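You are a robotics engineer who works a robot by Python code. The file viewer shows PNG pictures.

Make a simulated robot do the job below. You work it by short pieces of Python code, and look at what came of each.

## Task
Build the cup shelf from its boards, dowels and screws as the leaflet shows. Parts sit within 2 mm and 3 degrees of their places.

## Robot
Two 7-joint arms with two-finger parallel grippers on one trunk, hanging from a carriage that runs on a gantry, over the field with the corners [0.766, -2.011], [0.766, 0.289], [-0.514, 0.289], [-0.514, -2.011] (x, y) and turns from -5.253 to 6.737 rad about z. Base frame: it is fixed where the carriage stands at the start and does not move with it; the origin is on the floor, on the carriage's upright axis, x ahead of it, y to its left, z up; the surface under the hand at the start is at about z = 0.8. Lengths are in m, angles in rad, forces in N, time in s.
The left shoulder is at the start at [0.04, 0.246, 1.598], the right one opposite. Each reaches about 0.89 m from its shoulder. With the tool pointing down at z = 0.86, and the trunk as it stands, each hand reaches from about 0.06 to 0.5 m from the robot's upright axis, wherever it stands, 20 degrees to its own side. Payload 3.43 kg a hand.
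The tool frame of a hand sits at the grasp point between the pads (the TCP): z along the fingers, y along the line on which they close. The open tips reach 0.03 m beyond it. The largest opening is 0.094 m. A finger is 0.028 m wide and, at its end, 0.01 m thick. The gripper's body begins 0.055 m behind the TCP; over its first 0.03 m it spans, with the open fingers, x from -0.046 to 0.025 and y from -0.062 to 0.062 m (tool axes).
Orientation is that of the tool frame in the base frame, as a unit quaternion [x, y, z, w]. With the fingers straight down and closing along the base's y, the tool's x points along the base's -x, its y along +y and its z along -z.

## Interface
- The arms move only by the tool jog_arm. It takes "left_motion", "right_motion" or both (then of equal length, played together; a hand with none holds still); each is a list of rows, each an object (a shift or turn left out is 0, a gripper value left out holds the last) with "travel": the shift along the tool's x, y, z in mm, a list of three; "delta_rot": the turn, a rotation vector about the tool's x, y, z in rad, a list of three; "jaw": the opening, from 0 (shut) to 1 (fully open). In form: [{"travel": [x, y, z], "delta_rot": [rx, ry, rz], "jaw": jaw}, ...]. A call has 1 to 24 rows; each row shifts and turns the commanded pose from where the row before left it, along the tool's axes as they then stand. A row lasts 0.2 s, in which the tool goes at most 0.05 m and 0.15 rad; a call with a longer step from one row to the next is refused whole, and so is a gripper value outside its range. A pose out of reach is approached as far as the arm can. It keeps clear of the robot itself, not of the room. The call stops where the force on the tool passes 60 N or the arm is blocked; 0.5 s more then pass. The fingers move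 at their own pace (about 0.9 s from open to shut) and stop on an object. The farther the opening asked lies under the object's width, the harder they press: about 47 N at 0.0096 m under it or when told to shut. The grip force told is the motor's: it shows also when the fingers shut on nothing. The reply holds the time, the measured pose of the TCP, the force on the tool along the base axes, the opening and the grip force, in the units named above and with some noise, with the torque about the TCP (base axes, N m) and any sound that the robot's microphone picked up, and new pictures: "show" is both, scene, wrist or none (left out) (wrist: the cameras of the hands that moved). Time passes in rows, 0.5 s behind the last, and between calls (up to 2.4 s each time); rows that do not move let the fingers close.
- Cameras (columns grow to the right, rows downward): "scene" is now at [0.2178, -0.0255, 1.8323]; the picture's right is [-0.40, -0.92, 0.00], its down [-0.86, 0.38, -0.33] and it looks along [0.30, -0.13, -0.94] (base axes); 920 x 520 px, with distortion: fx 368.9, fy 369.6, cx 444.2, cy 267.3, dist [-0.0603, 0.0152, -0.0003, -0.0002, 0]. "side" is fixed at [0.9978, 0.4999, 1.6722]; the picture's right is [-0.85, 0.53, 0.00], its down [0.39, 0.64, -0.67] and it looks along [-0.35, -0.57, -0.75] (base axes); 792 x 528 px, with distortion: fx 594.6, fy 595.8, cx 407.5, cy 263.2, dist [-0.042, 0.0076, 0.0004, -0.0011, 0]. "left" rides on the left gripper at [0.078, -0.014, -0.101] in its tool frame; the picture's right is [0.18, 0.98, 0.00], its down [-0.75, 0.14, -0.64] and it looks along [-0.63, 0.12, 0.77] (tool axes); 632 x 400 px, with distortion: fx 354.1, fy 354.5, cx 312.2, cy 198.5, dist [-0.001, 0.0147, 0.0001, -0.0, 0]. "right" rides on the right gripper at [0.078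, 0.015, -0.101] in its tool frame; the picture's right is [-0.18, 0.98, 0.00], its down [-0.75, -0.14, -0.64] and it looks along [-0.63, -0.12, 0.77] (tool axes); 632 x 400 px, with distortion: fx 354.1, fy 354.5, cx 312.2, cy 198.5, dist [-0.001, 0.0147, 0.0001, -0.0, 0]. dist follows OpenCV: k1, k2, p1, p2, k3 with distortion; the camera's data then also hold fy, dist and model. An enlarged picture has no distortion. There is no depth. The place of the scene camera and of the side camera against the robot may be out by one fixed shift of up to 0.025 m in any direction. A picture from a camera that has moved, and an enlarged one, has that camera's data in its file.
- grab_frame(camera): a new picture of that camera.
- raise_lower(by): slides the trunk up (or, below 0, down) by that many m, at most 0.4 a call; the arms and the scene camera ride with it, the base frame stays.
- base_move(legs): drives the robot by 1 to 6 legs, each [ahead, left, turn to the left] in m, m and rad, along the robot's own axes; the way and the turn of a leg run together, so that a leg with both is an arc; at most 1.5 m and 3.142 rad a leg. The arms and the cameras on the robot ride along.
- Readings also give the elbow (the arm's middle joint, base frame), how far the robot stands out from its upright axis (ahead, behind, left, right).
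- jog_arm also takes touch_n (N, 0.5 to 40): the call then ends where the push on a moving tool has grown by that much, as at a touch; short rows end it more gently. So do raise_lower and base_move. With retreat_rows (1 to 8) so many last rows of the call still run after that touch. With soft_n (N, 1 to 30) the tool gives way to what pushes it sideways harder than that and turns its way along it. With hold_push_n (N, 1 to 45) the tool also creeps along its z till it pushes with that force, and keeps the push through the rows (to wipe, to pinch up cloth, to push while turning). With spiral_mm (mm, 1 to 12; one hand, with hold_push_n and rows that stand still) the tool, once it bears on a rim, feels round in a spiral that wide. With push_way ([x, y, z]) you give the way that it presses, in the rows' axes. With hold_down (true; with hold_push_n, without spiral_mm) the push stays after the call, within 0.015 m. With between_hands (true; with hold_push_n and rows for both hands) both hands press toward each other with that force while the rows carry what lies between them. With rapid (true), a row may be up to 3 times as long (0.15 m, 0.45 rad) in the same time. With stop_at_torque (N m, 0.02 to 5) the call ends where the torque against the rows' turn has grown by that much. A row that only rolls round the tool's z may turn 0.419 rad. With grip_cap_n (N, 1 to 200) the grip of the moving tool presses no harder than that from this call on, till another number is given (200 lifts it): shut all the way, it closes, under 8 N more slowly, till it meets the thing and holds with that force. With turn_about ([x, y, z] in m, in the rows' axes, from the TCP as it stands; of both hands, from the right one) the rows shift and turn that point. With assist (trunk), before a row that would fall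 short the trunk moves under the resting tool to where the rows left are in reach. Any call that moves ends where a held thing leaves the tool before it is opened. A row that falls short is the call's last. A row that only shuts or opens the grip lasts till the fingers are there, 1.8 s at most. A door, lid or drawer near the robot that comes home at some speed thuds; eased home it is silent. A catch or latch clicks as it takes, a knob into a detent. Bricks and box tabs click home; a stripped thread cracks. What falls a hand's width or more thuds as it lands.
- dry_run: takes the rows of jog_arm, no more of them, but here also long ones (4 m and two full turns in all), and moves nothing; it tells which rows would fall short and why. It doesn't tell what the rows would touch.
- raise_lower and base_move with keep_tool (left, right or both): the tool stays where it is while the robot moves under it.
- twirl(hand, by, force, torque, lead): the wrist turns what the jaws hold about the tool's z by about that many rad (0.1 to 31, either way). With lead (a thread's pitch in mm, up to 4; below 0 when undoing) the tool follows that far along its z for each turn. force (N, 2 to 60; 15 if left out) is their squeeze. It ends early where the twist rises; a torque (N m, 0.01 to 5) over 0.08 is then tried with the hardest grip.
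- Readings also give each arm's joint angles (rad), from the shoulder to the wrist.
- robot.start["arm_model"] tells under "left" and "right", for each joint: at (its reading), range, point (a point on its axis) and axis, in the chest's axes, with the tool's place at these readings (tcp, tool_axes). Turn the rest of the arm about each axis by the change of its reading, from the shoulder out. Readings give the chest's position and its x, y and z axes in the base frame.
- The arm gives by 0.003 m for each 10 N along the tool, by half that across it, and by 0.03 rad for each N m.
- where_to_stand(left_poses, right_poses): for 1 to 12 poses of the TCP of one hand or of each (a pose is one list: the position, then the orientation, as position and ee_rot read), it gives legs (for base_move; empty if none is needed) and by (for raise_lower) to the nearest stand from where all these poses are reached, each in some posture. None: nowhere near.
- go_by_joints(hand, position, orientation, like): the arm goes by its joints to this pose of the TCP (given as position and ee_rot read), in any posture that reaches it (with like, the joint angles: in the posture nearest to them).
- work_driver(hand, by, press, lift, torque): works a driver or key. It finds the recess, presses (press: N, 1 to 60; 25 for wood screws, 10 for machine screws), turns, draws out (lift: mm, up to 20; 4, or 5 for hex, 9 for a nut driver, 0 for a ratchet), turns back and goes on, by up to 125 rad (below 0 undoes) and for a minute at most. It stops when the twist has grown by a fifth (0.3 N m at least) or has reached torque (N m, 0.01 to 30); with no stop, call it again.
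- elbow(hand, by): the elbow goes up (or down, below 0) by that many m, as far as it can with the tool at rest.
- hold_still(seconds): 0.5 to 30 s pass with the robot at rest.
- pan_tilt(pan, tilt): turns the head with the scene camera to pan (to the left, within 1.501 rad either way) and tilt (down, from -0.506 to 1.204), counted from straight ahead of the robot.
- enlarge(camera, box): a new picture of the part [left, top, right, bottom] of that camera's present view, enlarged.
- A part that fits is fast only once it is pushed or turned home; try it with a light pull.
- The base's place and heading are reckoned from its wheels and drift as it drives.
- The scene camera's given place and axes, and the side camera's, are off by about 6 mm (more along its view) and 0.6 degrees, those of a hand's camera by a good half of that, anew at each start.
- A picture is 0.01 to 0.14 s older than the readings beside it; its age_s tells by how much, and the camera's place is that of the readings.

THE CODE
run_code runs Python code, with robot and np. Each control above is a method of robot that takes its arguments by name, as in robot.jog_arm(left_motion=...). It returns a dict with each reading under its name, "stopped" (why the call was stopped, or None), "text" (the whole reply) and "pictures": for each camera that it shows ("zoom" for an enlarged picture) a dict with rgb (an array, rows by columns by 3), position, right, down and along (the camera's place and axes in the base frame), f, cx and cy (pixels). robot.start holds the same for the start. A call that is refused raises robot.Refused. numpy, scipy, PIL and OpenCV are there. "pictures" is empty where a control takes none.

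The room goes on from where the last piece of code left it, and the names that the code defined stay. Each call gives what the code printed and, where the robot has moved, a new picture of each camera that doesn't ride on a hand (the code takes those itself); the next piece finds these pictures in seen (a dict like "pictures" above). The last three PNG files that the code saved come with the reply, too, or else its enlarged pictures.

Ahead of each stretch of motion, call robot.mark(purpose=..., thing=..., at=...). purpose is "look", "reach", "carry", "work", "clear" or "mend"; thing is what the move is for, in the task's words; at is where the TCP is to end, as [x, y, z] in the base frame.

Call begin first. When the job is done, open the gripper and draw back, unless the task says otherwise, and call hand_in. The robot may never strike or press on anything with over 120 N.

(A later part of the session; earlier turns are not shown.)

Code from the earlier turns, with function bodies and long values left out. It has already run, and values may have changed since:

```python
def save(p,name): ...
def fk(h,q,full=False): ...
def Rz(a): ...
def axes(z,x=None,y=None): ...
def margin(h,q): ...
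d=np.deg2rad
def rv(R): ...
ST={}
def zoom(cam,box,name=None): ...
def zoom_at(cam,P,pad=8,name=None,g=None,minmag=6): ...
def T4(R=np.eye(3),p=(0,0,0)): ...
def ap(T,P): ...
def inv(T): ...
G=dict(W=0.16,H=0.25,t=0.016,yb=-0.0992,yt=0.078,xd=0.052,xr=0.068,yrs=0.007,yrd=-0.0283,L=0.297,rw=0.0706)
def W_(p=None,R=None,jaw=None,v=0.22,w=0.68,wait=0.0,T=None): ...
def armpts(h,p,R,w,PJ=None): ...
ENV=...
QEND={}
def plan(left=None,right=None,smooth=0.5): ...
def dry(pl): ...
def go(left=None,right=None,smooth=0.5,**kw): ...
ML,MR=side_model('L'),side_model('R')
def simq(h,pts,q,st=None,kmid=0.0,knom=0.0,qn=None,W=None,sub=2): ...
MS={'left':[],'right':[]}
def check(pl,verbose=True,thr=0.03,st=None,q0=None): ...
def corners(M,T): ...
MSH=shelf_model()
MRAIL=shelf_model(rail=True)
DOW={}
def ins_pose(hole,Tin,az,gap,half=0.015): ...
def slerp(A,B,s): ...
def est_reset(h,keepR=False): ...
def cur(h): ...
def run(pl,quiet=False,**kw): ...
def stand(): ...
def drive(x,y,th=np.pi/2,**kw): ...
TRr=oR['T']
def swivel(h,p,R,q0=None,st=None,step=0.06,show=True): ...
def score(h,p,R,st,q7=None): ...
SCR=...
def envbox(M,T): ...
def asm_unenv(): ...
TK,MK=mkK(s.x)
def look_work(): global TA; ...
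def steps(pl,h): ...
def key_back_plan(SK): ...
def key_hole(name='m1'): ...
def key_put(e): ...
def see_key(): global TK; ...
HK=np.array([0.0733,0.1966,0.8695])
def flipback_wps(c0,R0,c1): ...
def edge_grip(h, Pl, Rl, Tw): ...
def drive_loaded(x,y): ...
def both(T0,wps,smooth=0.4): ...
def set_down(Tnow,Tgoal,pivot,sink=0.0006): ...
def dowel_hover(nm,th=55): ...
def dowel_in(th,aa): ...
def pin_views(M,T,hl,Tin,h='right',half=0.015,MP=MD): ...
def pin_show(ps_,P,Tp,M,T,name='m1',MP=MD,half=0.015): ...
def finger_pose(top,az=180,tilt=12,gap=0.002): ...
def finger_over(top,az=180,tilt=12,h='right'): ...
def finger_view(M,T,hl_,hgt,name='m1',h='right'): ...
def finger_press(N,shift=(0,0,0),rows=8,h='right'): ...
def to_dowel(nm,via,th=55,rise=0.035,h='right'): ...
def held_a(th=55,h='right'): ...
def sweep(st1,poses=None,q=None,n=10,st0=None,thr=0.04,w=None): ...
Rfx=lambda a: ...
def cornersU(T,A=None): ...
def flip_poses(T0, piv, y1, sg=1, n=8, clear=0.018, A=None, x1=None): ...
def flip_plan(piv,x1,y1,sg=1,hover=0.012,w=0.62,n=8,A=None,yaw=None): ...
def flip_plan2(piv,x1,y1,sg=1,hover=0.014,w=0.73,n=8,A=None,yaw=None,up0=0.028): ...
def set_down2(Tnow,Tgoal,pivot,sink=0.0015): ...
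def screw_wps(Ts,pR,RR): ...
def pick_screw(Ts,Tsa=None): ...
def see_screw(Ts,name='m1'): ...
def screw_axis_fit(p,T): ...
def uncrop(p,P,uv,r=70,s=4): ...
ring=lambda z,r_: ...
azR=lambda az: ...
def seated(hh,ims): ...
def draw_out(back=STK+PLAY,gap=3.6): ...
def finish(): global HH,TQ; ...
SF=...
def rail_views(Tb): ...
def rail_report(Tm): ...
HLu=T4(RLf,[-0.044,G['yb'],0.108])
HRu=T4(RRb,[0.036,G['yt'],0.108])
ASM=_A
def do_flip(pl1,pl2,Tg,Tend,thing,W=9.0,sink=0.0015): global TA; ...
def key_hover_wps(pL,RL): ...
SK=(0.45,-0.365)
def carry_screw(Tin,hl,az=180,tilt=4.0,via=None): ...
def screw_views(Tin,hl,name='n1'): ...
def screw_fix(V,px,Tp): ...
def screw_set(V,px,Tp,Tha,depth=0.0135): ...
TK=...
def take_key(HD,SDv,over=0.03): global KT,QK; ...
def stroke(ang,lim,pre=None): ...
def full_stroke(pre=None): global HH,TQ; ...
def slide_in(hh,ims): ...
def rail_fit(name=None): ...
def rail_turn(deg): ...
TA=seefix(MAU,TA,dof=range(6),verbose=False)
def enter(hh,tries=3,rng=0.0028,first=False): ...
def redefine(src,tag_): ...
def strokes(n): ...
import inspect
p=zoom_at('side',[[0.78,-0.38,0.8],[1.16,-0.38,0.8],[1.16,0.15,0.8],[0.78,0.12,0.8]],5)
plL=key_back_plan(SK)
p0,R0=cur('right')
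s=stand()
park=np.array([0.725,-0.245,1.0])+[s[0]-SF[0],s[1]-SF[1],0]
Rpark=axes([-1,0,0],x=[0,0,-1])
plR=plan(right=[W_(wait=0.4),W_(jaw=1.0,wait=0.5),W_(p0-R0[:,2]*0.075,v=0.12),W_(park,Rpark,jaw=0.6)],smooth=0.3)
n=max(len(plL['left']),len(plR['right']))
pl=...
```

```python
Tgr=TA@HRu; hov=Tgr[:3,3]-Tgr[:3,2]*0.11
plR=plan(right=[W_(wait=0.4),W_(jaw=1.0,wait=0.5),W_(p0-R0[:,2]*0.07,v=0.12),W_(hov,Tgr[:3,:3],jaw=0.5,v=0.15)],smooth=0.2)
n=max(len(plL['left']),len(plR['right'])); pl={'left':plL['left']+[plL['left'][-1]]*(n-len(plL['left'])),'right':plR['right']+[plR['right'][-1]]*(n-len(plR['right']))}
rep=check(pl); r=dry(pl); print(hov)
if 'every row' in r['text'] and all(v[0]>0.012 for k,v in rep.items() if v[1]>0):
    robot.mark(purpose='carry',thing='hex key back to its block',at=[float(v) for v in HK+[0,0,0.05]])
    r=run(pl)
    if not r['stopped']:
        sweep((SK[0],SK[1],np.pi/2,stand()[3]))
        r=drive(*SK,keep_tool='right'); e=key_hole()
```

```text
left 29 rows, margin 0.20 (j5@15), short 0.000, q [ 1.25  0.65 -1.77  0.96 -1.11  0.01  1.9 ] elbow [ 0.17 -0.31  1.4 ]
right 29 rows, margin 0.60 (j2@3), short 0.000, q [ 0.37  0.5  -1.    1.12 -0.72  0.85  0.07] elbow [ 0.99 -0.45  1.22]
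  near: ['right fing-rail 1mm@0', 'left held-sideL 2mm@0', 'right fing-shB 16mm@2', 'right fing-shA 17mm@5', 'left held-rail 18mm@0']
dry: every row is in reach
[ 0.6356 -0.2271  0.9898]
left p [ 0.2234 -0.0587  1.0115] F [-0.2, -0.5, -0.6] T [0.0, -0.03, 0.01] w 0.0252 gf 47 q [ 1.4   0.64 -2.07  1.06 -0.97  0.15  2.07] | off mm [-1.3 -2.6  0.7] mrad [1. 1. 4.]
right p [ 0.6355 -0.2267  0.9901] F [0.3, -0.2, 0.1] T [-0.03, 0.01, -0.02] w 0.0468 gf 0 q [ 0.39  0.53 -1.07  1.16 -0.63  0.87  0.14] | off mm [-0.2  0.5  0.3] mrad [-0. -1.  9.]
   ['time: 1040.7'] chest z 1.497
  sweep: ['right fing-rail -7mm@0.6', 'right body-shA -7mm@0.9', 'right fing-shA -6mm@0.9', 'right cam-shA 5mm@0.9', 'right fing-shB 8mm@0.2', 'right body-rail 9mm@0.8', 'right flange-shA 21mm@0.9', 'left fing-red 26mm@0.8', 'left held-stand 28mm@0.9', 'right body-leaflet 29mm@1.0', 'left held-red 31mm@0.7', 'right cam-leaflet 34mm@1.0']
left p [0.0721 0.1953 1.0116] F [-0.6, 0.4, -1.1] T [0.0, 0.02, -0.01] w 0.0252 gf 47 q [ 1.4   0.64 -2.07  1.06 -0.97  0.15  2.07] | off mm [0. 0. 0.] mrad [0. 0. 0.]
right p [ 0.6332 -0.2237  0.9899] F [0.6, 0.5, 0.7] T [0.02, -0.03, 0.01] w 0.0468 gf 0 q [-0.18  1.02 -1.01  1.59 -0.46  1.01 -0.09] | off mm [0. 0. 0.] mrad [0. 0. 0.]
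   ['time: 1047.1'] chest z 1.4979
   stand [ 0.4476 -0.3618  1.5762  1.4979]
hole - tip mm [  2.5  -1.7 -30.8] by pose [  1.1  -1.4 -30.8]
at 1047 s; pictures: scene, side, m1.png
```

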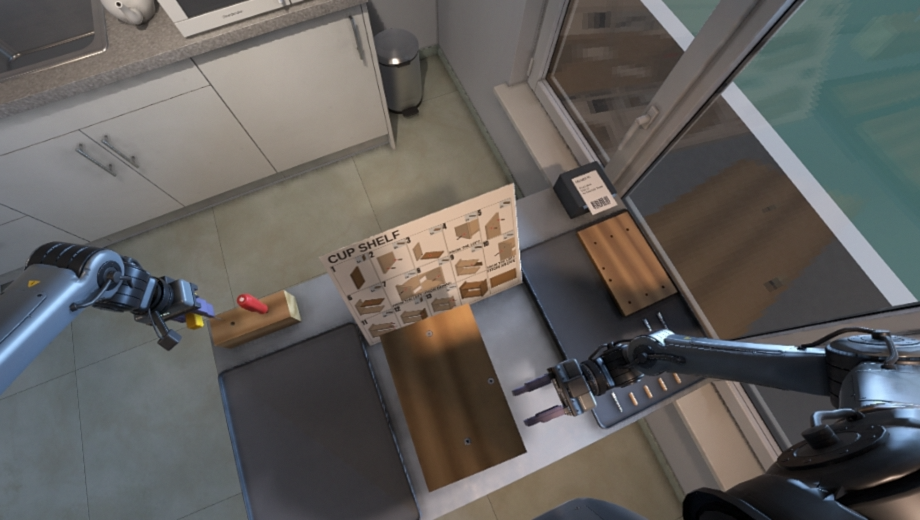

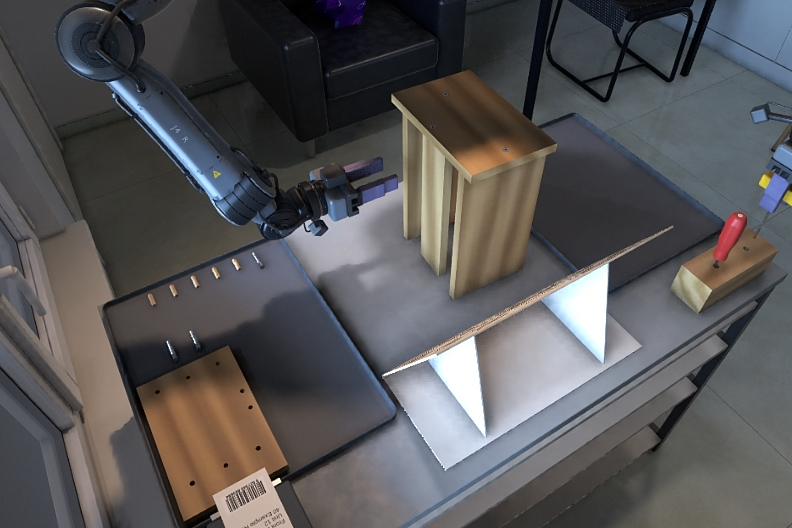

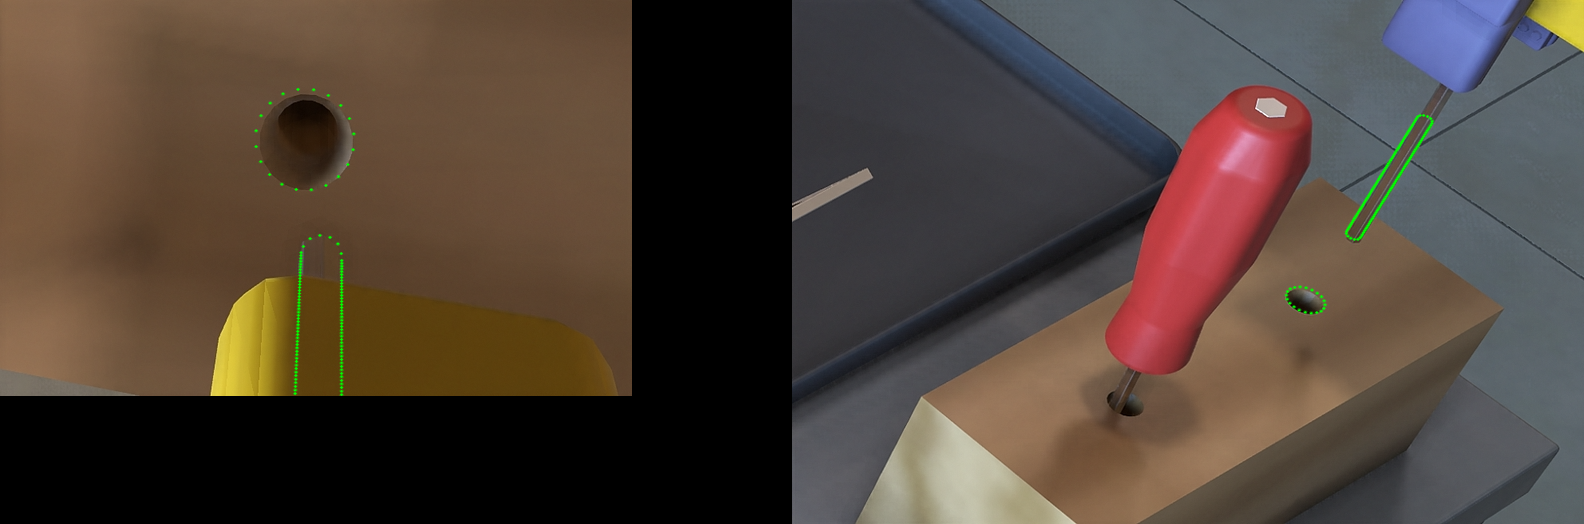

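```python
e2=np.array([0.0016,-0.0015,e[2]])
p0,R0=cur('left'); pl=plan(left=[W_([p0[0]+e2[0],p0[1]+e2[1],0.9178])]); r=dry(pl)
if 'every row' in r['text']:
    print(key_put(e2)); see_key(); print(TK)
p=zoom('scene',[400,180,540,330],'lf1'); p=zoom('scene',[340,255,470,345],'lf2')
```

```text
dry: every row is in reach
left p [0.0736 0.1946 0.9174] F [1.5, -1.0, 1.8] T [-0.06, -0.14, -0.01] w 0.0252 gf 47 q [ 1.17  0.45 -2.08  0.67 -0.84  0.25  1.99] | off mm [-0.1  0.8 -0.4] mrad [ 1. -1. -0.]
   ['time: 1049.0'] chest z 1.4979
left p [0.0739 0.1929 1.0076] F [-0.4, -0.3, -0.2] T [-0.03, 0.02, 0.03] w 0.0466 gf 0 q [ 1.37  0.64 -2.04  1.06 -0.98  0.13  2.06] | off mm [ 0.2 -0.9 -0.2] mrad [ 0. -1.  1.]
   ['time: 1051.3'] chest z 1.4974
True
   side 65 pts, median |e| 0.24 px
   scene 49 pts, median |e| 0.07 px
   left 78 pts, median |e| 0.08 px
  pose [0.0704 0.1926 0.9349] euler zyx deg [ -89.31    2.14 -175.36]
[[ 0.012  -0.9967  0.0805  0.0704]
 [-0.9992 -0.009   0.0383  0.1926]
 [-0.0374 -0.0809 -0.996   0.9349]
 [ 0.      0.      0.      1.    ]]
Traceback (most recent call last):
  File "code269", line 5, in <module>
    p=zoom('scene',[400,180,540,330],'lf1'); p=zoom('scene',[340,255,470,345],'lf2')
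  File "code18", line 17, in zoom
    if name: Z[name]=p; save(p,name+'.png')
             ~^^^^^^
TypeError: 'numpy.float64' object does not support item assignment
at 1051 s; pictures: scene, side, m1.png
```

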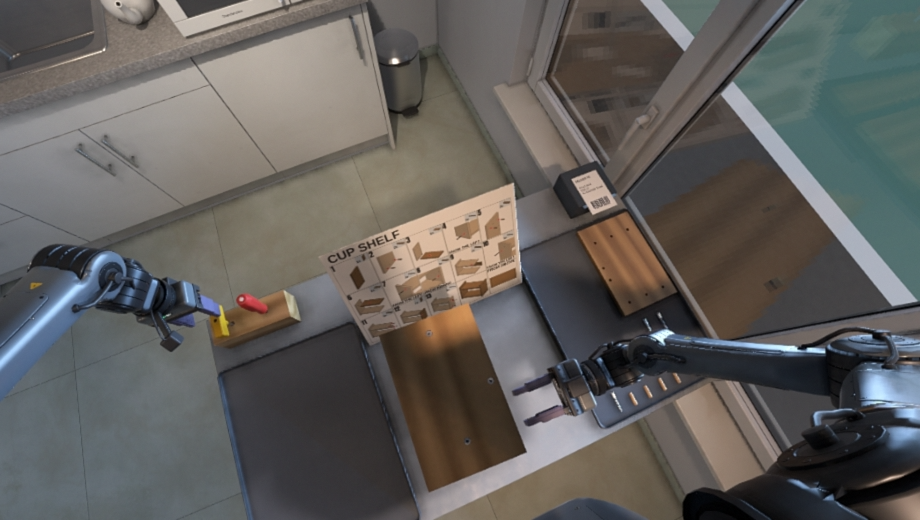

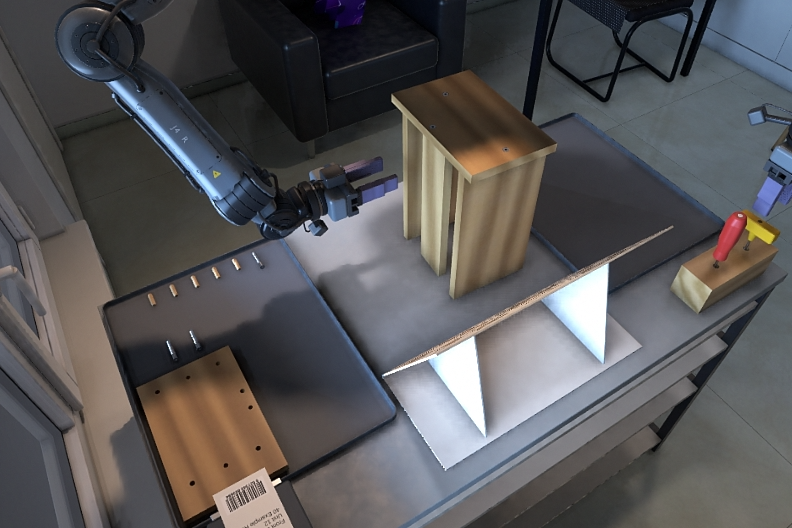

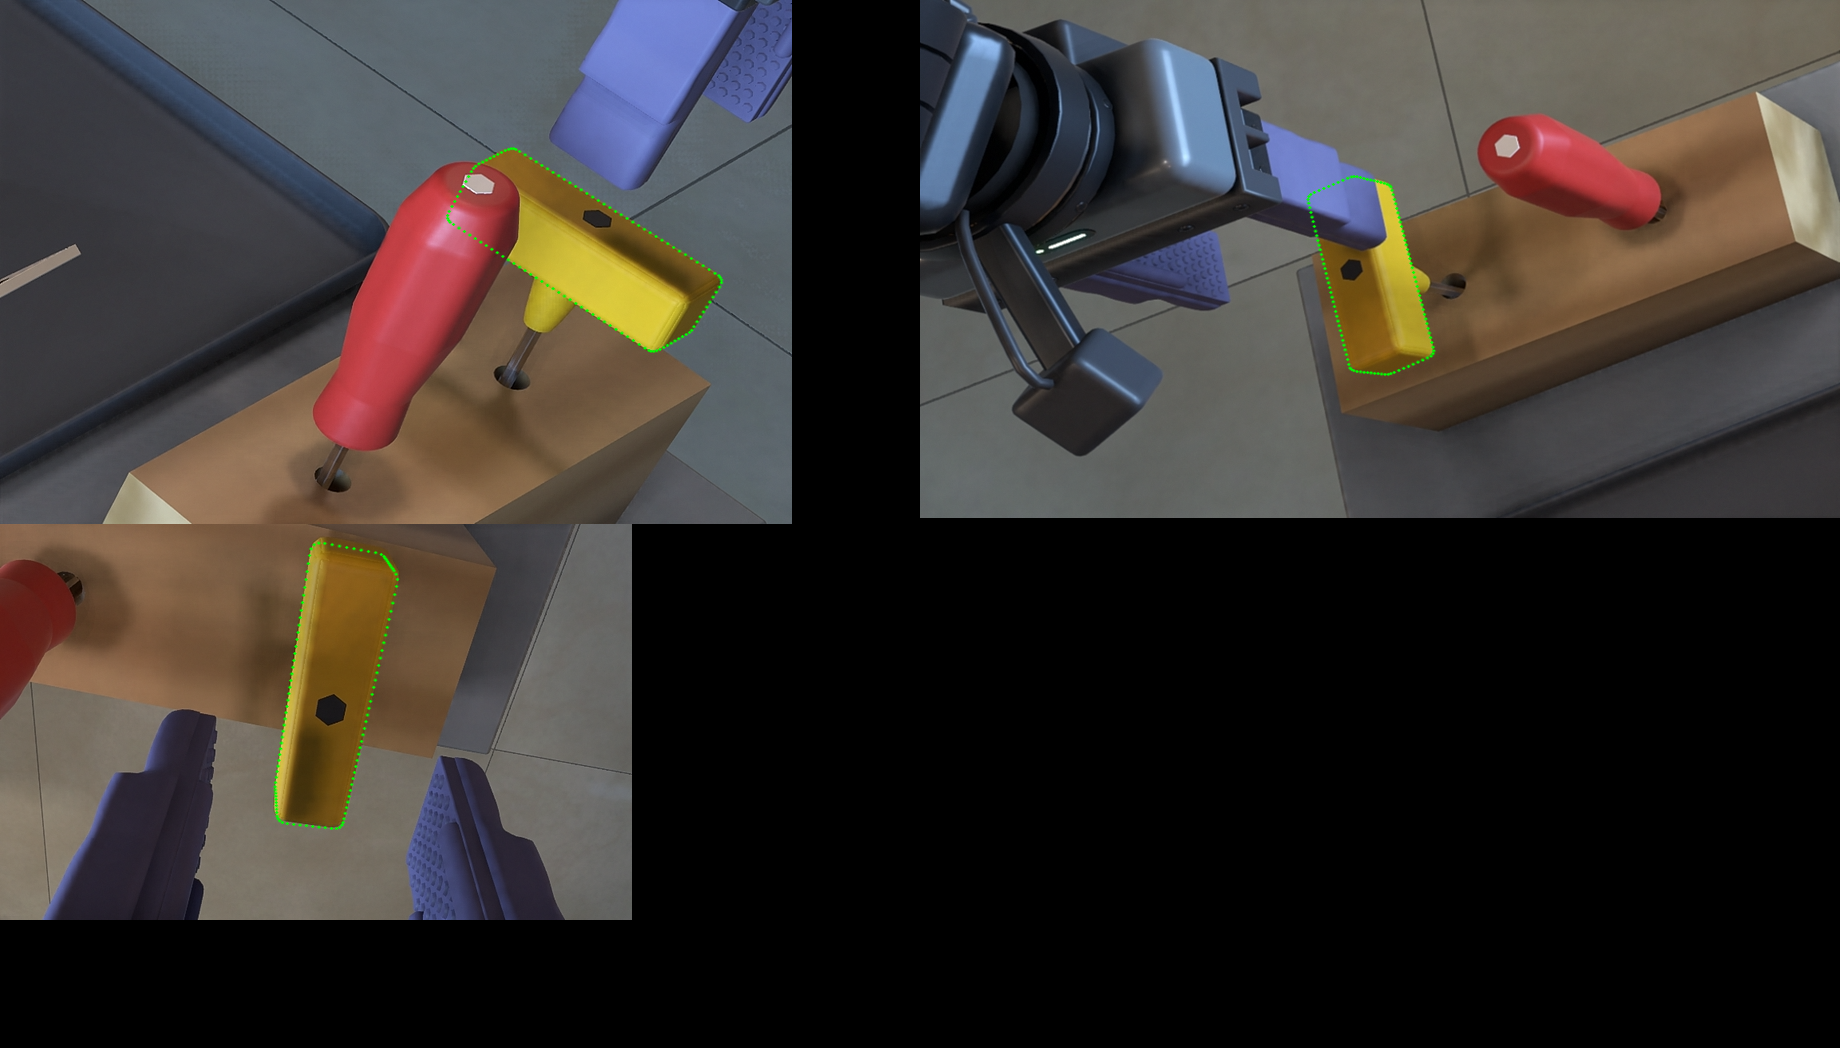

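```python
ENV['key']=envbox(dict(boxes=[([-0.042,-0.012,-0.012],[0.042,0.012,0.07])]),TK)
print(ENV['key'][1:], corners(MK,TK).min(0),corners(MK,TK).max(0))
p=zoom('scene',[400,180,540,330]); save(p['rgb'],'lf1.png')
rep=sweep((SF[0],SF[1],np.pi/2,stand()[3]))
Tgl=TA@HLu
if all(v[0]>0.02 for k,v in rep.items() if k[0]=='left' and v[1]>0.05):
    robot.mark(purpose='reach',thing='shelf edges, to turn the work back over',at=[float(v) for v in Tgl[:3,3]])
    r=drive(*SF,keep_tool='right'); look_work(); print(TA)
```

```text
(array([-0.042, -0.012, -0.012]), array([0.042, 0.012, 0.07 ])) [0.0598 0.1552 0.9098] [0.0828 0.2308 0.9369]
  sweep: ['left fing-red 16mm@0.2', 'left fing-key 32mm@0.3', 'right fing-shB 36mm@0.0']
at 1051 s; pictures: lf1.png
```

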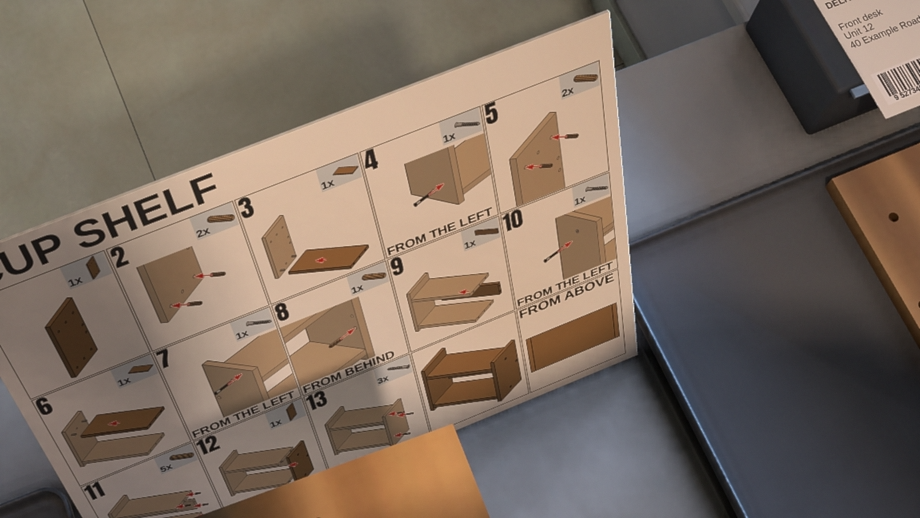

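```python
ENV['key']=(np.eye(4),np.array([0.058,0.153,0.87]),np.array([0.085,0.233,0.938]))
robot.mark(purpose='reach',thing='shelf edges, to turn the work back over',at=[float(v) for v in Tgl[:3,3]])
r=drive(*SF,keep_tool='right'); look_work(); print(TA)
Tgl=TA@HLu; Tgr=TA@HRu; pL,RL=cur('left'); Rg=Tgl[:3,:3]; g=Tgl[:3,3]
print(np.rad2deg(rv(Rg@RL.T)))
wl=[W_([0.21,-0.02,1.02],slerp(RL,Rg,0.45),jaw=0.5),W_(g-Rg[:,2]*0.14,slerp(RL,Rg,0.92)),W_(g-Rg[:,2]*0.08,Rg,v=0.15),W_(g,v=0.09)]
plL=plan(left=wl,smooth=0.3); n=len(plL['left'])
plR=plan(right=[W_(Tgr[:3,3]-Tgr[:3,2]*0.08,Tgr[:3,:3],v=0.1),W_(Tgr[:3,3],v=0.09)],smooth=0.3); m=len(plR['right'])
pl={'left':plL['left'],'right':[cur('right')+(None,)]*(n-m)+plR['right']}
rep=check(pl); r=dry(pl)
```

```text
left p [0.1564 0.0221 1.0083] F [0.9, 0.0, -0.1] T [0.02, -0.02, -0.03] w 0.0466 gf 0 q [ 1.37  0.64 -2.04  1.06 -0.98  0.13  2.06] | off mm [0. 0. 0.] mrad [0. 0. 0.]
right p [ 0.6319 -0.2234  0.99  ] F [-0.1, -0.6, -0.7] T [-0.01, 0.01, 0.0] w 0.0468 gf 0 q [ 0.2   0.74 -1.01  1.37 -0.61  0.89  0.09] | off mm [0. 0. 0.] mrad [0. 0. 0.]
   ['time: 1055.7'] chest z 1.4975
   stand [ 0.5308 -0.5318  1.5732  1.4975]
[[ 0.999  -0.0456 -0.0037  0.4933]
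 [-0.0456 -0.9989 -0.0046 -0.1429]
 [-0.0035  0.0048 -1.      1.0973]
 [ 0.      0.      0.      1.    ]]
[ 67.4914 -71.2085 -71.03  ]
left 23 rows, margin 0.48 (j4@17), short 0.000, q [ 0.74  0.35 -1.64  0.63  0.1   1.32  0.82] elbow [ 0.2  -0.27  1.25]
right 23 rows, margin 0.79 (j5@14), short 0.000, q [ 0.17  0.51 -0.95  1.35 -0.65  0.69  0.05] elbow [ 0.92 -0.42  1.2 ]
  near: ['right body-shB 11mm@22', 'right fing-rail 13mm@21', 'right body-rail 15mm@22', 'right fing-shB 15mm@17', 'left fing-shA 15mm@22', 'left body-shA 19mm@22']
dry: every row is in reach
at 1056 s; pictures: scene, side, 2976_zoom.png, 2978_zoom.png
```

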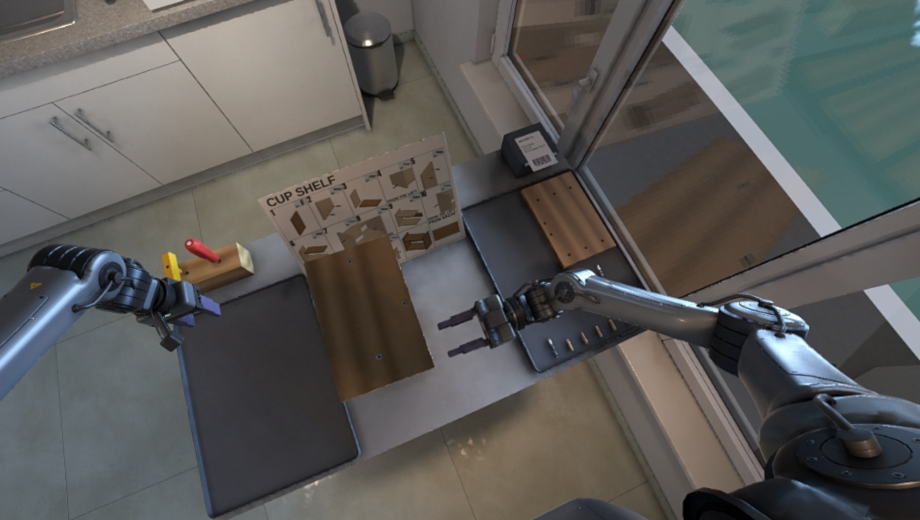

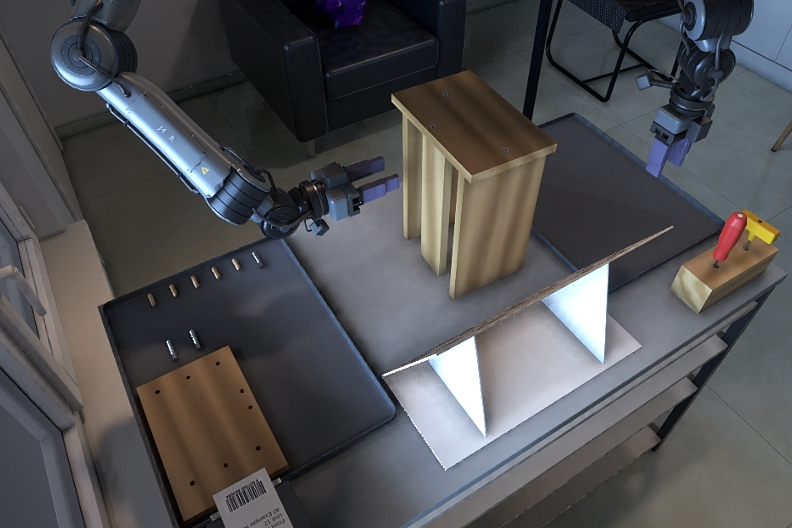

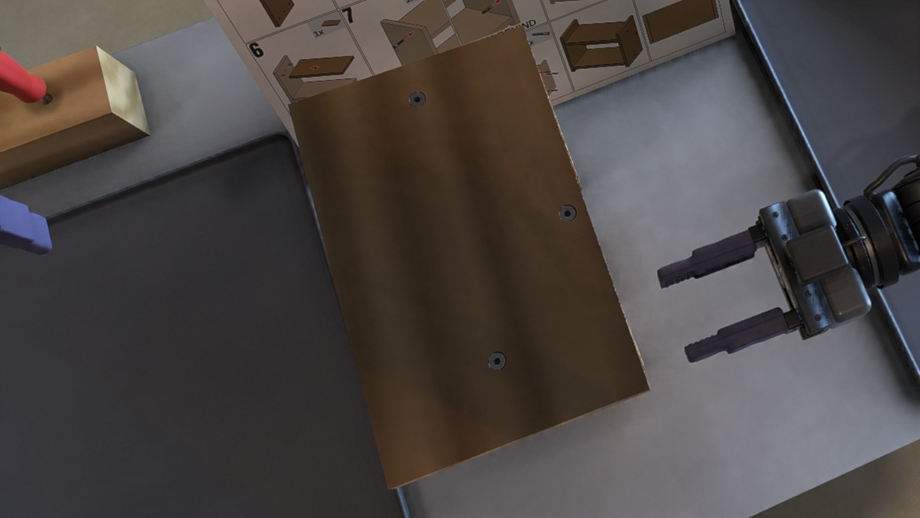

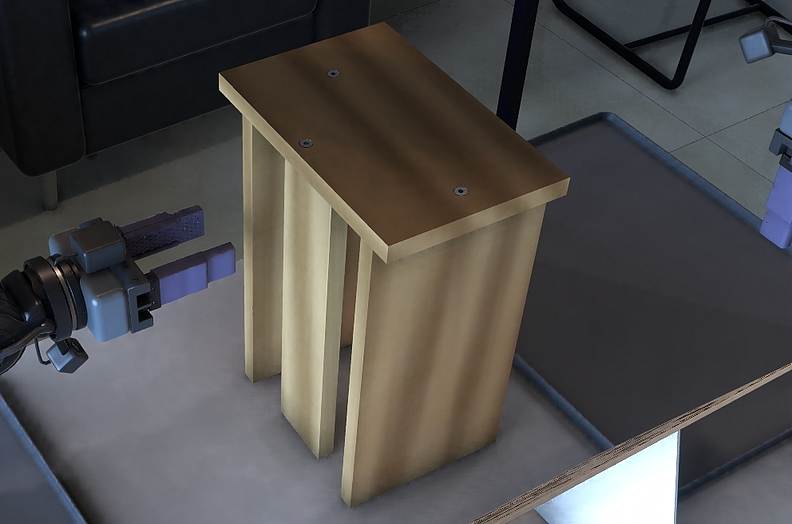

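```python
r=run(pl)
if not r['stopped']:
    look_work()
    r=go(left=edge_grip('left',HLu[:3,3],HLu[:3,:3],TA),right=edge_grip('right',HRu[:3,3],HRu[:3,:3],TA),smooth=0.1,grip_cap_n=200)
    look_work(); print(TA)
    for h in MS: print(h,ap(inv(TA),cur(h)[0]))
```

```text
left p [ 0.4559 -0.0425  0.9882] F [0.1, 0.0, 0.6] T [0.03, -0.02, 0.01] w 0.0466 gf 0 q [ 0.73  0.31 -1.7   0.56  0.37  1.34  1.05] | off mm [ 2.4 -0.2 -0.7] mrad [-1.  2.  2.]
right p [ 0.5266 -0.222   0.9909] F [0.7, 0.9, 0.4] T [0.01, 0.05, -0.01] w 0.0468 gf 0 q [ 0.2   0.55 -1.02  1.37 -0.56  0.71  0.11] | off mm [1.3 1.  1.4] mrad [ 4. -3. -4.]
   ['time: 1060.8'] chest z 1.4977
left off centre mm 0.0 mrad [ 2. -3. -1.]
right off centre mm 1.1 mrad [-4.  2.  5.]
left p [ 0.4551 -0.0427  0.9881] F [0.1, 2.4, 0.1] T [0.07, -0.03, -0.18] w 0.0200 gf 47 q [ 0.73  0.31 -1.7   0.56  0.37  1.34  1.05] | off mm [ 0.2 -0.3 -0.2] mrad [1. 3. 0.]
right p [ 0.5256 -0.2227  0.9899] F [0.9, 0.7, -0.5] T [0.23, 0.78, 0.04] w 0.0202 gf 47 q [ 0.2   0.54 -1.03  1.36 -0.57  0.71  0.11] | off mm [-0.2  0.5 -0.2] mrad [-0. -1.  1.]
   ['time: 1061.7'] chest z 1.4976
[[ 0.9991 -0.0431 -0.0014  0.4935]
 [-0.0431 -0.9991 -0.0031 -0.1435]
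 [-0.0013  0.0031 -1.      1.0973]
 [ 0.      0.      0.      1.    ]]
left [-0.0426 -0.0997  0.1088]
right [0.0358 0.0777 0.1074]
at 1062 s; pictures: scene, side, 2987_zoom.png, 2992_zoom.png, 2994_zoom.png
```

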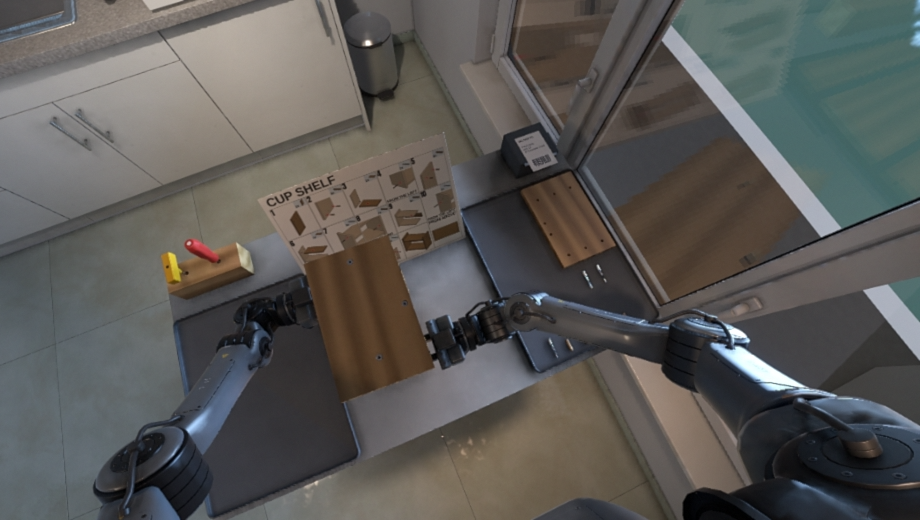

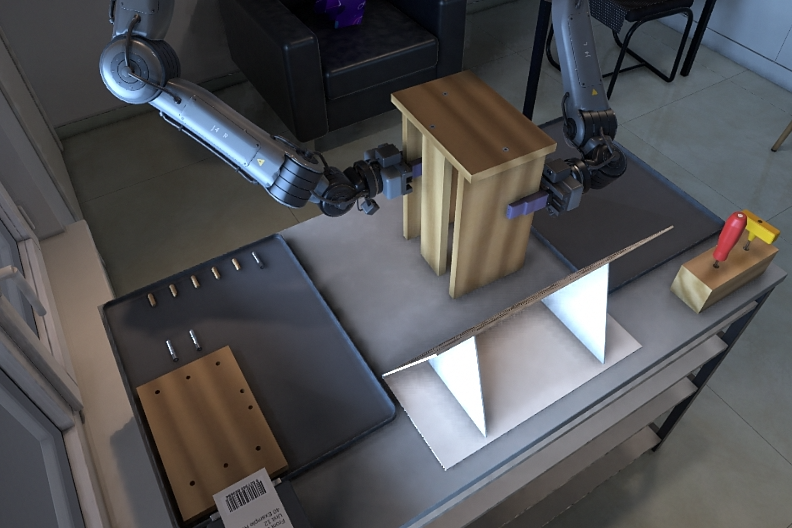

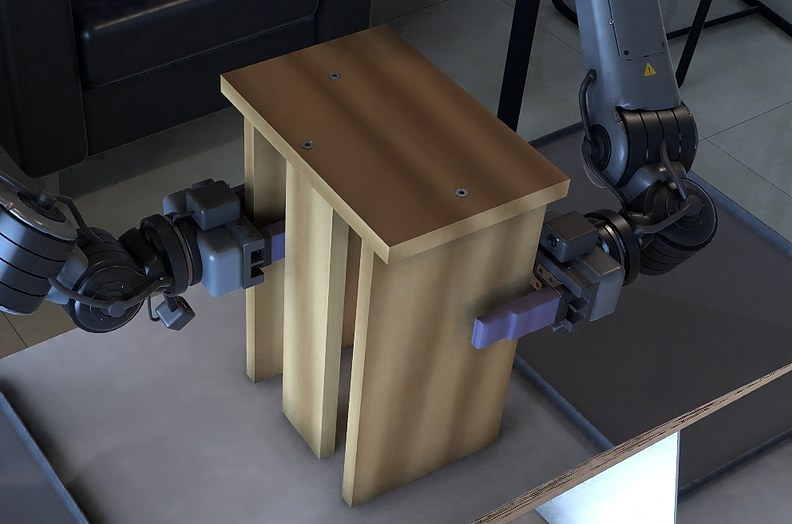

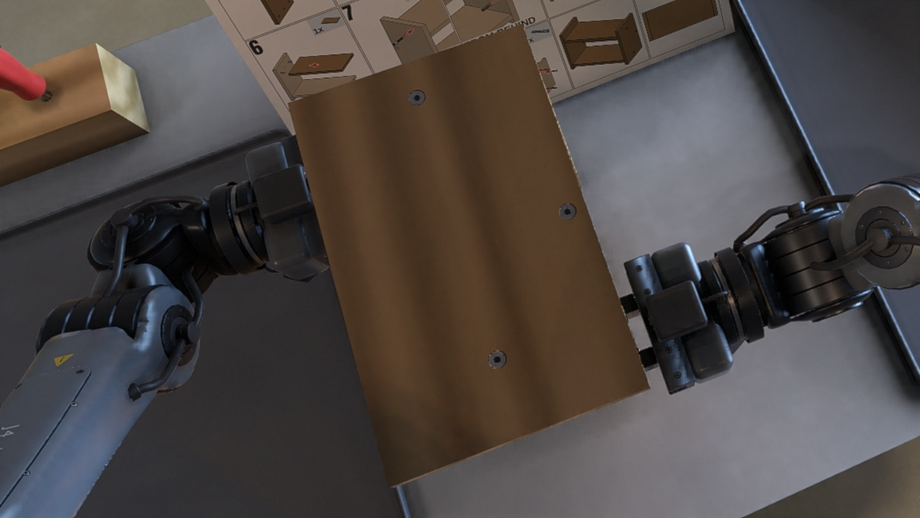

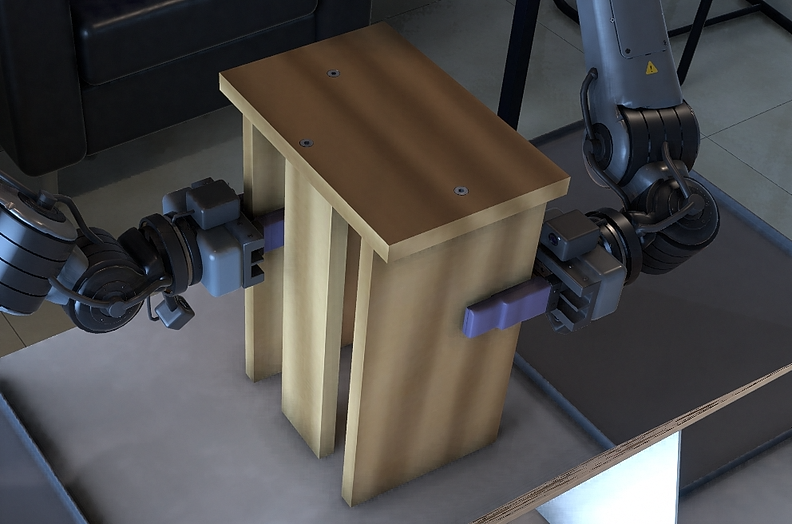

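```python
src=inspect.getsource(flip_poses).replace("(y1-P0[1,3])*s,","(y1-P0[1,3])*s+BULGE*np.sin(np.pi*s),")
redefine(src,'flip_poses2')
print(ENV['leaflet'])
piv=np.mean([ap(inv(TA),cur(h)[0]) for h in MS],0); piv[0]=0; ASMU=dict(ASM); asm_unenv()
for BULGE in (-0.06,-0.09):
    pl1,pl2,Tg,Tend,ok=flip_plan2(piv,0.505,-0.146,sg=-1,yaw=0.0); print(ok,Tg[:3,3])
```

```text
(array([[ 1.    , -0.    ,  0.004 ,  0.35  ],
       [-0.0021,  0.8584,  0.513 ,  0.025 ],
       [-0.0035, -0.513 ,  0.8584,  0.801 ],
       [ 0.    ,  0.    ,  0.    ,  1.    ]]), [0, -0.002, 0], [0.425, 0.03, 0.3])
24 rows; lowest mm [27, 25, 27, 27, 26, 27, 27, 26, 31, 50, 73, 61, 47, 36, 29, 26, 27, 28, 27, 28, 24, 18, 15, 14] {'leaflet': (np.float64(0.035), 23)} max step 0.145 rad 34 mm
left 28 rows, margin 0.11 (j3@20), short 0.000, q [ 0.63  0.49 -2.21  1.01  0.98  0.89 -1.99] elbow [ 0.15 -0.32  1.24]
right 28 rows, margin 0.07 (j4@26), short 0.009, q [ 0.66  0.12 -1.57  0.36  0.    1.33 -2.48] elbow [ 0.79 -0.28  1.23]
  near: ['right cam-table 28mm@12']
dry: right hand would fall short: row 23, 24 (row 23: the arm is stretched; short by 0.004 m and 0.035 rad; the last pose is in reach with the trunk moved by -0.1 m; with assist the robot looks for a place from which the rows are in reach)
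False [ 0.505 -0.135  0.816]
24 rows; lowest mm [27, 25, 27, 27, 26, 27, 27, 26, 31, 50, 73, 61, 47, 36, 29, 26, 27, 28, 27, 28, 24, 18, 15, 14] {'leaflet': (np.float64(0.035), 23)} max step 0.145 rad 35 mm
left 28 rows, margin 0.11 (j3@19), short 0.000, q [ 0.62  0.5  -2.18  1.02  0.95  0.9  -2.01] elbow [ 0.14 -0.33  1.24]
right 28 rows, margin 0.06 (j4@27), short 0.007, q [ 0.66 -0.01 -1.57  0.1  -0.01  1.45 -2.48] elbow [ 0.74 -0.28  1.23]
  near: ['right cam-table 28mm@12']
dry: right hand would fall short: row 24 (row 24: the arm is stretched; short by 0.008 m and 0.052 rad; the last pose is in reach with the trunk moved by -0.1 m; with assist the robot looks for a place from which the rows are in reach)
False [ 0.505 -0.135  0.816]
at 1062 s; pictures: scene, side
```

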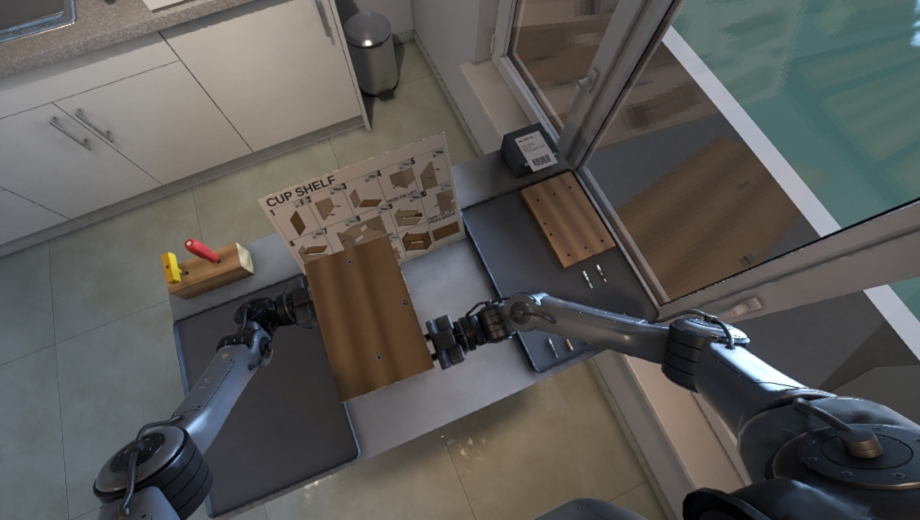

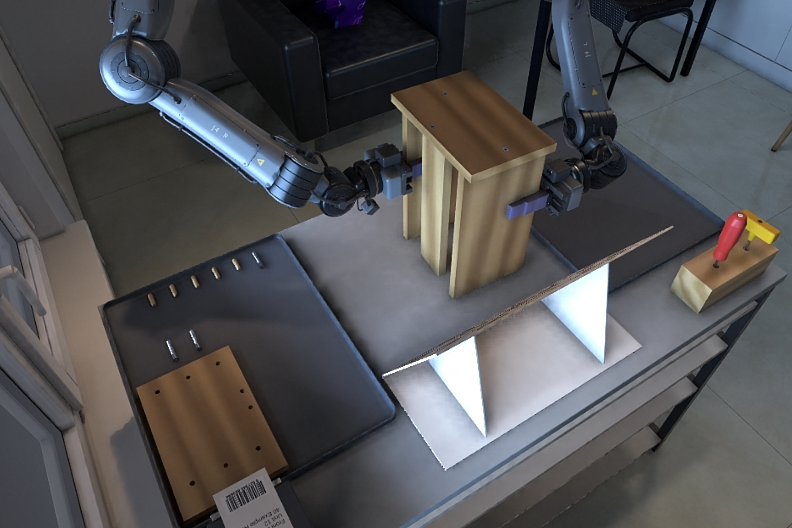

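```python
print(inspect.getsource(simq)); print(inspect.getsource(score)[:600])
def opt(h,p,R,st,xmax=1.09,q0=None):
    st=[st[0],st[1],np.pi/2,st[2]] if len(st)==3 else st; Rb=Rz(st[2]); c=np.array([st[0],st[1],st[3]])
    s,q=score(h,p,R,st)
    if s<0: return s,q,None
    best=(-1,q,None)
    for a in swivel(h,p,R,q,st,step=0.15,show=False):
        el=fk(h,a,True)[2][3]@Rb.T+c; m=margin(h,a).min()
        if el[0]<=xmax and m>best[0]: best=(m,a,el)
    return best
TAn=T4(np.eye(3),[0.505,-0.135,0.816]); Tin0=dowel_in(50,0.0055)
HOL=[(-G['xd'],G['yb']),(-G['xd'],G['yt']),(G['xd'],G['yb']),(G['xd'],G['yt']),(G['xr'],G['yrd'])]
P_=[('n1',)+dowel_hover('n1',50),('n5',)+dowel_hover('n5',50)]+[('h%d'%i,)+ins_pose(ap(TAn,[x,y,G['L']]),Tin0,d(170),0.0) for i,(x,y) in enumerate(HOL[:4])]
for st in [(0.53,-0.535,1.5),(0.53,-0.485,1.5),(0.58,-0.50,1.5),(0.58,-0.56,1.5)]:
    print(st)
    for nm,p,R in P_:
        m,q,el=opt('right',p,R,st); print('  ',nm,'%.2f'%m,np.round(q,2),None if el is None else np.round(el,2))
```

```text
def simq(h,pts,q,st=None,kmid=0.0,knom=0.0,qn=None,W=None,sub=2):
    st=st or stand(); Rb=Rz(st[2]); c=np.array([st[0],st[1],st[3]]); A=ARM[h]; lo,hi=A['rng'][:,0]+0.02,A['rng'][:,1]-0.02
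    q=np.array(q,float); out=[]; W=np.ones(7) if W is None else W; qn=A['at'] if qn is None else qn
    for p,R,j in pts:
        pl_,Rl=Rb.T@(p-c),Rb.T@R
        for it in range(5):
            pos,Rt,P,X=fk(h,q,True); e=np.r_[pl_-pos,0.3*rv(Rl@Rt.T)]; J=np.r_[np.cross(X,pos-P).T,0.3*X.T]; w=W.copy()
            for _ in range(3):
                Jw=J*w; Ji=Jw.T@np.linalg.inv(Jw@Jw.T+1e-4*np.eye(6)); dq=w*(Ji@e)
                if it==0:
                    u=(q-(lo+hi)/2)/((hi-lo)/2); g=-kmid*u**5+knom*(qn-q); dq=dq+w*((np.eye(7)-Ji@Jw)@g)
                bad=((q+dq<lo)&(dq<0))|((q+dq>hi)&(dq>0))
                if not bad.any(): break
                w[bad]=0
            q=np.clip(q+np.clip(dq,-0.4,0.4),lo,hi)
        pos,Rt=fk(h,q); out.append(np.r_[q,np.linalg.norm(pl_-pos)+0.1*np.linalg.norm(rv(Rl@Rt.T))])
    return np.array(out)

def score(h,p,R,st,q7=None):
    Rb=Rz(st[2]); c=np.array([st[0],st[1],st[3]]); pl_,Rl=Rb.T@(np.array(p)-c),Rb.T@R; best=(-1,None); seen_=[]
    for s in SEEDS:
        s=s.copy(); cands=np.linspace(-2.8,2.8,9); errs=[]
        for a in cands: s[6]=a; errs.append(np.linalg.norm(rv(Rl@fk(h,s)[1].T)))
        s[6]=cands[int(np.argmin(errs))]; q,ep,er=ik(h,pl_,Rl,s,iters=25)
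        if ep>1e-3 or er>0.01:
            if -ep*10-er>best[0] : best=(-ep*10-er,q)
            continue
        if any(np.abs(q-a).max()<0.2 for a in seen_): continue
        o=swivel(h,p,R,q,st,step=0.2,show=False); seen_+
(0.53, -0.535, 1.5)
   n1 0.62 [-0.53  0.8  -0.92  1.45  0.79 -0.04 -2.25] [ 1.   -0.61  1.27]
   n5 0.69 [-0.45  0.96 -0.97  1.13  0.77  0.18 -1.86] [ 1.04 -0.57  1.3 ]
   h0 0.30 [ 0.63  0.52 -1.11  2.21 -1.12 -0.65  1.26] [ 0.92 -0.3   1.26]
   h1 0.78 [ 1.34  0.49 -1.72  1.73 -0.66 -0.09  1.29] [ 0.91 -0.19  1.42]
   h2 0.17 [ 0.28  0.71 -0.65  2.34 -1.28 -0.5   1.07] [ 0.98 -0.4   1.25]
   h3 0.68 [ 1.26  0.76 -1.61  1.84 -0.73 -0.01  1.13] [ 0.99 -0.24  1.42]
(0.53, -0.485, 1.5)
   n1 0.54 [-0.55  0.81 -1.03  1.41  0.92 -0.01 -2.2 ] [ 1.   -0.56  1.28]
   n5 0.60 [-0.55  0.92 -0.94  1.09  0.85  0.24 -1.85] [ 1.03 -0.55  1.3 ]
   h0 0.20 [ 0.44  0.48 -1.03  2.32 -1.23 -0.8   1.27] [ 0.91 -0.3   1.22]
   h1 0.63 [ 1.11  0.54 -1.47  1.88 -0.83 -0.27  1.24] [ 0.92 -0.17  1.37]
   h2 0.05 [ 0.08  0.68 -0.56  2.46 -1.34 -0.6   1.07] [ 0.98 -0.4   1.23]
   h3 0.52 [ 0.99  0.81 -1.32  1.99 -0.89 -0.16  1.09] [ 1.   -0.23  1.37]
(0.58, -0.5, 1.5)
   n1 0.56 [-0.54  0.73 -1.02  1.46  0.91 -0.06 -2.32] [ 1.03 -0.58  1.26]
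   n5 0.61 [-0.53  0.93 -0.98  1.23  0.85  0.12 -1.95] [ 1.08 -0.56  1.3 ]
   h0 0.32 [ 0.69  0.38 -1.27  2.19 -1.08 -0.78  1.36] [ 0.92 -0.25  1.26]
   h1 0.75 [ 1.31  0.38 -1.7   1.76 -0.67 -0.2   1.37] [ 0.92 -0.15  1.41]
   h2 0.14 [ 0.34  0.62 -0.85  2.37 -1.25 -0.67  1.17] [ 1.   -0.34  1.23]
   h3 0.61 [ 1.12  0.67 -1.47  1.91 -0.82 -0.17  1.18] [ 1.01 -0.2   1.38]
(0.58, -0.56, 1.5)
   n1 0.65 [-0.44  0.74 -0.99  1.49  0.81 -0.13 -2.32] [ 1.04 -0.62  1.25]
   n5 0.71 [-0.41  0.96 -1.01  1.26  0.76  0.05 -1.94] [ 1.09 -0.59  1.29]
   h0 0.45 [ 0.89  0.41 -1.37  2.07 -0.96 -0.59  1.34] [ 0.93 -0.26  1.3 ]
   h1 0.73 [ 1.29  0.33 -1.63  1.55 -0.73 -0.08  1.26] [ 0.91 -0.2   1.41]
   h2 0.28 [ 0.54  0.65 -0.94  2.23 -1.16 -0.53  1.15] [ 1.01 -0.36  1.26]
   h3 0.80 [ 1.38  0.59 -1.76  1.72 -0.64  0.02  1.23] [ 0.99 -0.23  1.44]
at 1062 s; pictures: none, as the robot has not moved
```

```python
for st in [(0.57,-0.485,1.5)]:
    for i in (0,2,4):
        for az in (180,200,220):
            p,R=ins_pose(ap(TAn,[*HOL[i],G['L']]),Tin0,d(az),0.0); m,q,el=opt('right',p,R,st); print('  ',i,az,'%.2f'%m,np.round(q,2),None if el is None else np.round(el,2))
BULGE=-0.035
pl1,pl2,Tg,Tend,ok=flip_plan2(piv,0.47,-0.196,sg=-1,yaw=0.0,hover=0.02); print(ok,Tg[:3,3])
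pl3={h:pl1[h]+pl2[h]+[(pl2[h][-1][0]-[0,0,0.021],pl2[h][-1][1],None)] for h in MS}; r=dry(pl3)
```

```text
0 180 0.32 [ 0.68  0.41 -1.23  2.19 -1.14 -0.64  1.23] [ 0.92 -0.23  1.26]
   0 200 0.45 [ 1.03  0.41 -1.49  2.07 -0.99 -0.23  1.06] [ 0.92 -0.17  1.34]
   0 220 0.60 [ 1.34  0.29 -1.77  1.91 -0.85  0.15  0.87] [ 0.88 -0.12  1.42]
   2 180 0.15 [ 0.4   0.67 -0.88  2.36 -1.26 -0.51  1.07] [ 1.01 -0.32  1.25]
   2 200 0.28 [ 0.8   0.71 -1.21  2.23 -1.16 -0.17  0.89] [ 1.01 -0.24  1.31]
   2 220 0.43 [ 1.2   0.62 -1.61  2.08 -1.03  0.15  0.7 ] [ 0.99 -0.17  1.39]
   4 180 0.31 [ 0.63  0.75 -0.99  2.2  -1.15 -0.31  1.02] [ 1.03 -0.27  1.3 ]
   4 200 0.46 [ 1.1   0.74 -1.46  2.05 -0.99  0.05  0.83] [ 1.02 -0.2   1.38]
   4 220 0.62 [ 1.47  0.58 -1.88  1.9  -0.85  0.38  0.65] [ 0.98 -0.15  1.46]
24 rows; lowest mm [27, 25, 27, 27, 26, 27, 27, 26, 31, 50, 73, 61, 47, 36, 29, 26, 27, 28, 27, 28, 26, 21, 20, 20] {'rimL2': (np.float64(0.046), 20)} max step 0.145 rad 32 mm
left 28 rows, margin 0.07 (j3@21), short 0.000, q [ 0.63  0.6  -2.28  1.16  1.    0.87 -2.09] elbow [ 0.11 -0.34  1.25]
right 28 rows, margin 0.59 (j4@27), short 0.000, q [ 0.62  0.21 -1.77  0.63  0.44  1.11 -2.16] elbow [ 0.82 -0.3   1.22]
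  near: ['right cam-table 28mm@12']
dry: every row is in reach
True [ 0.47  -0.185  0.816]
dry: every row is in reach
at 1062 s; pictures: scene, side
```

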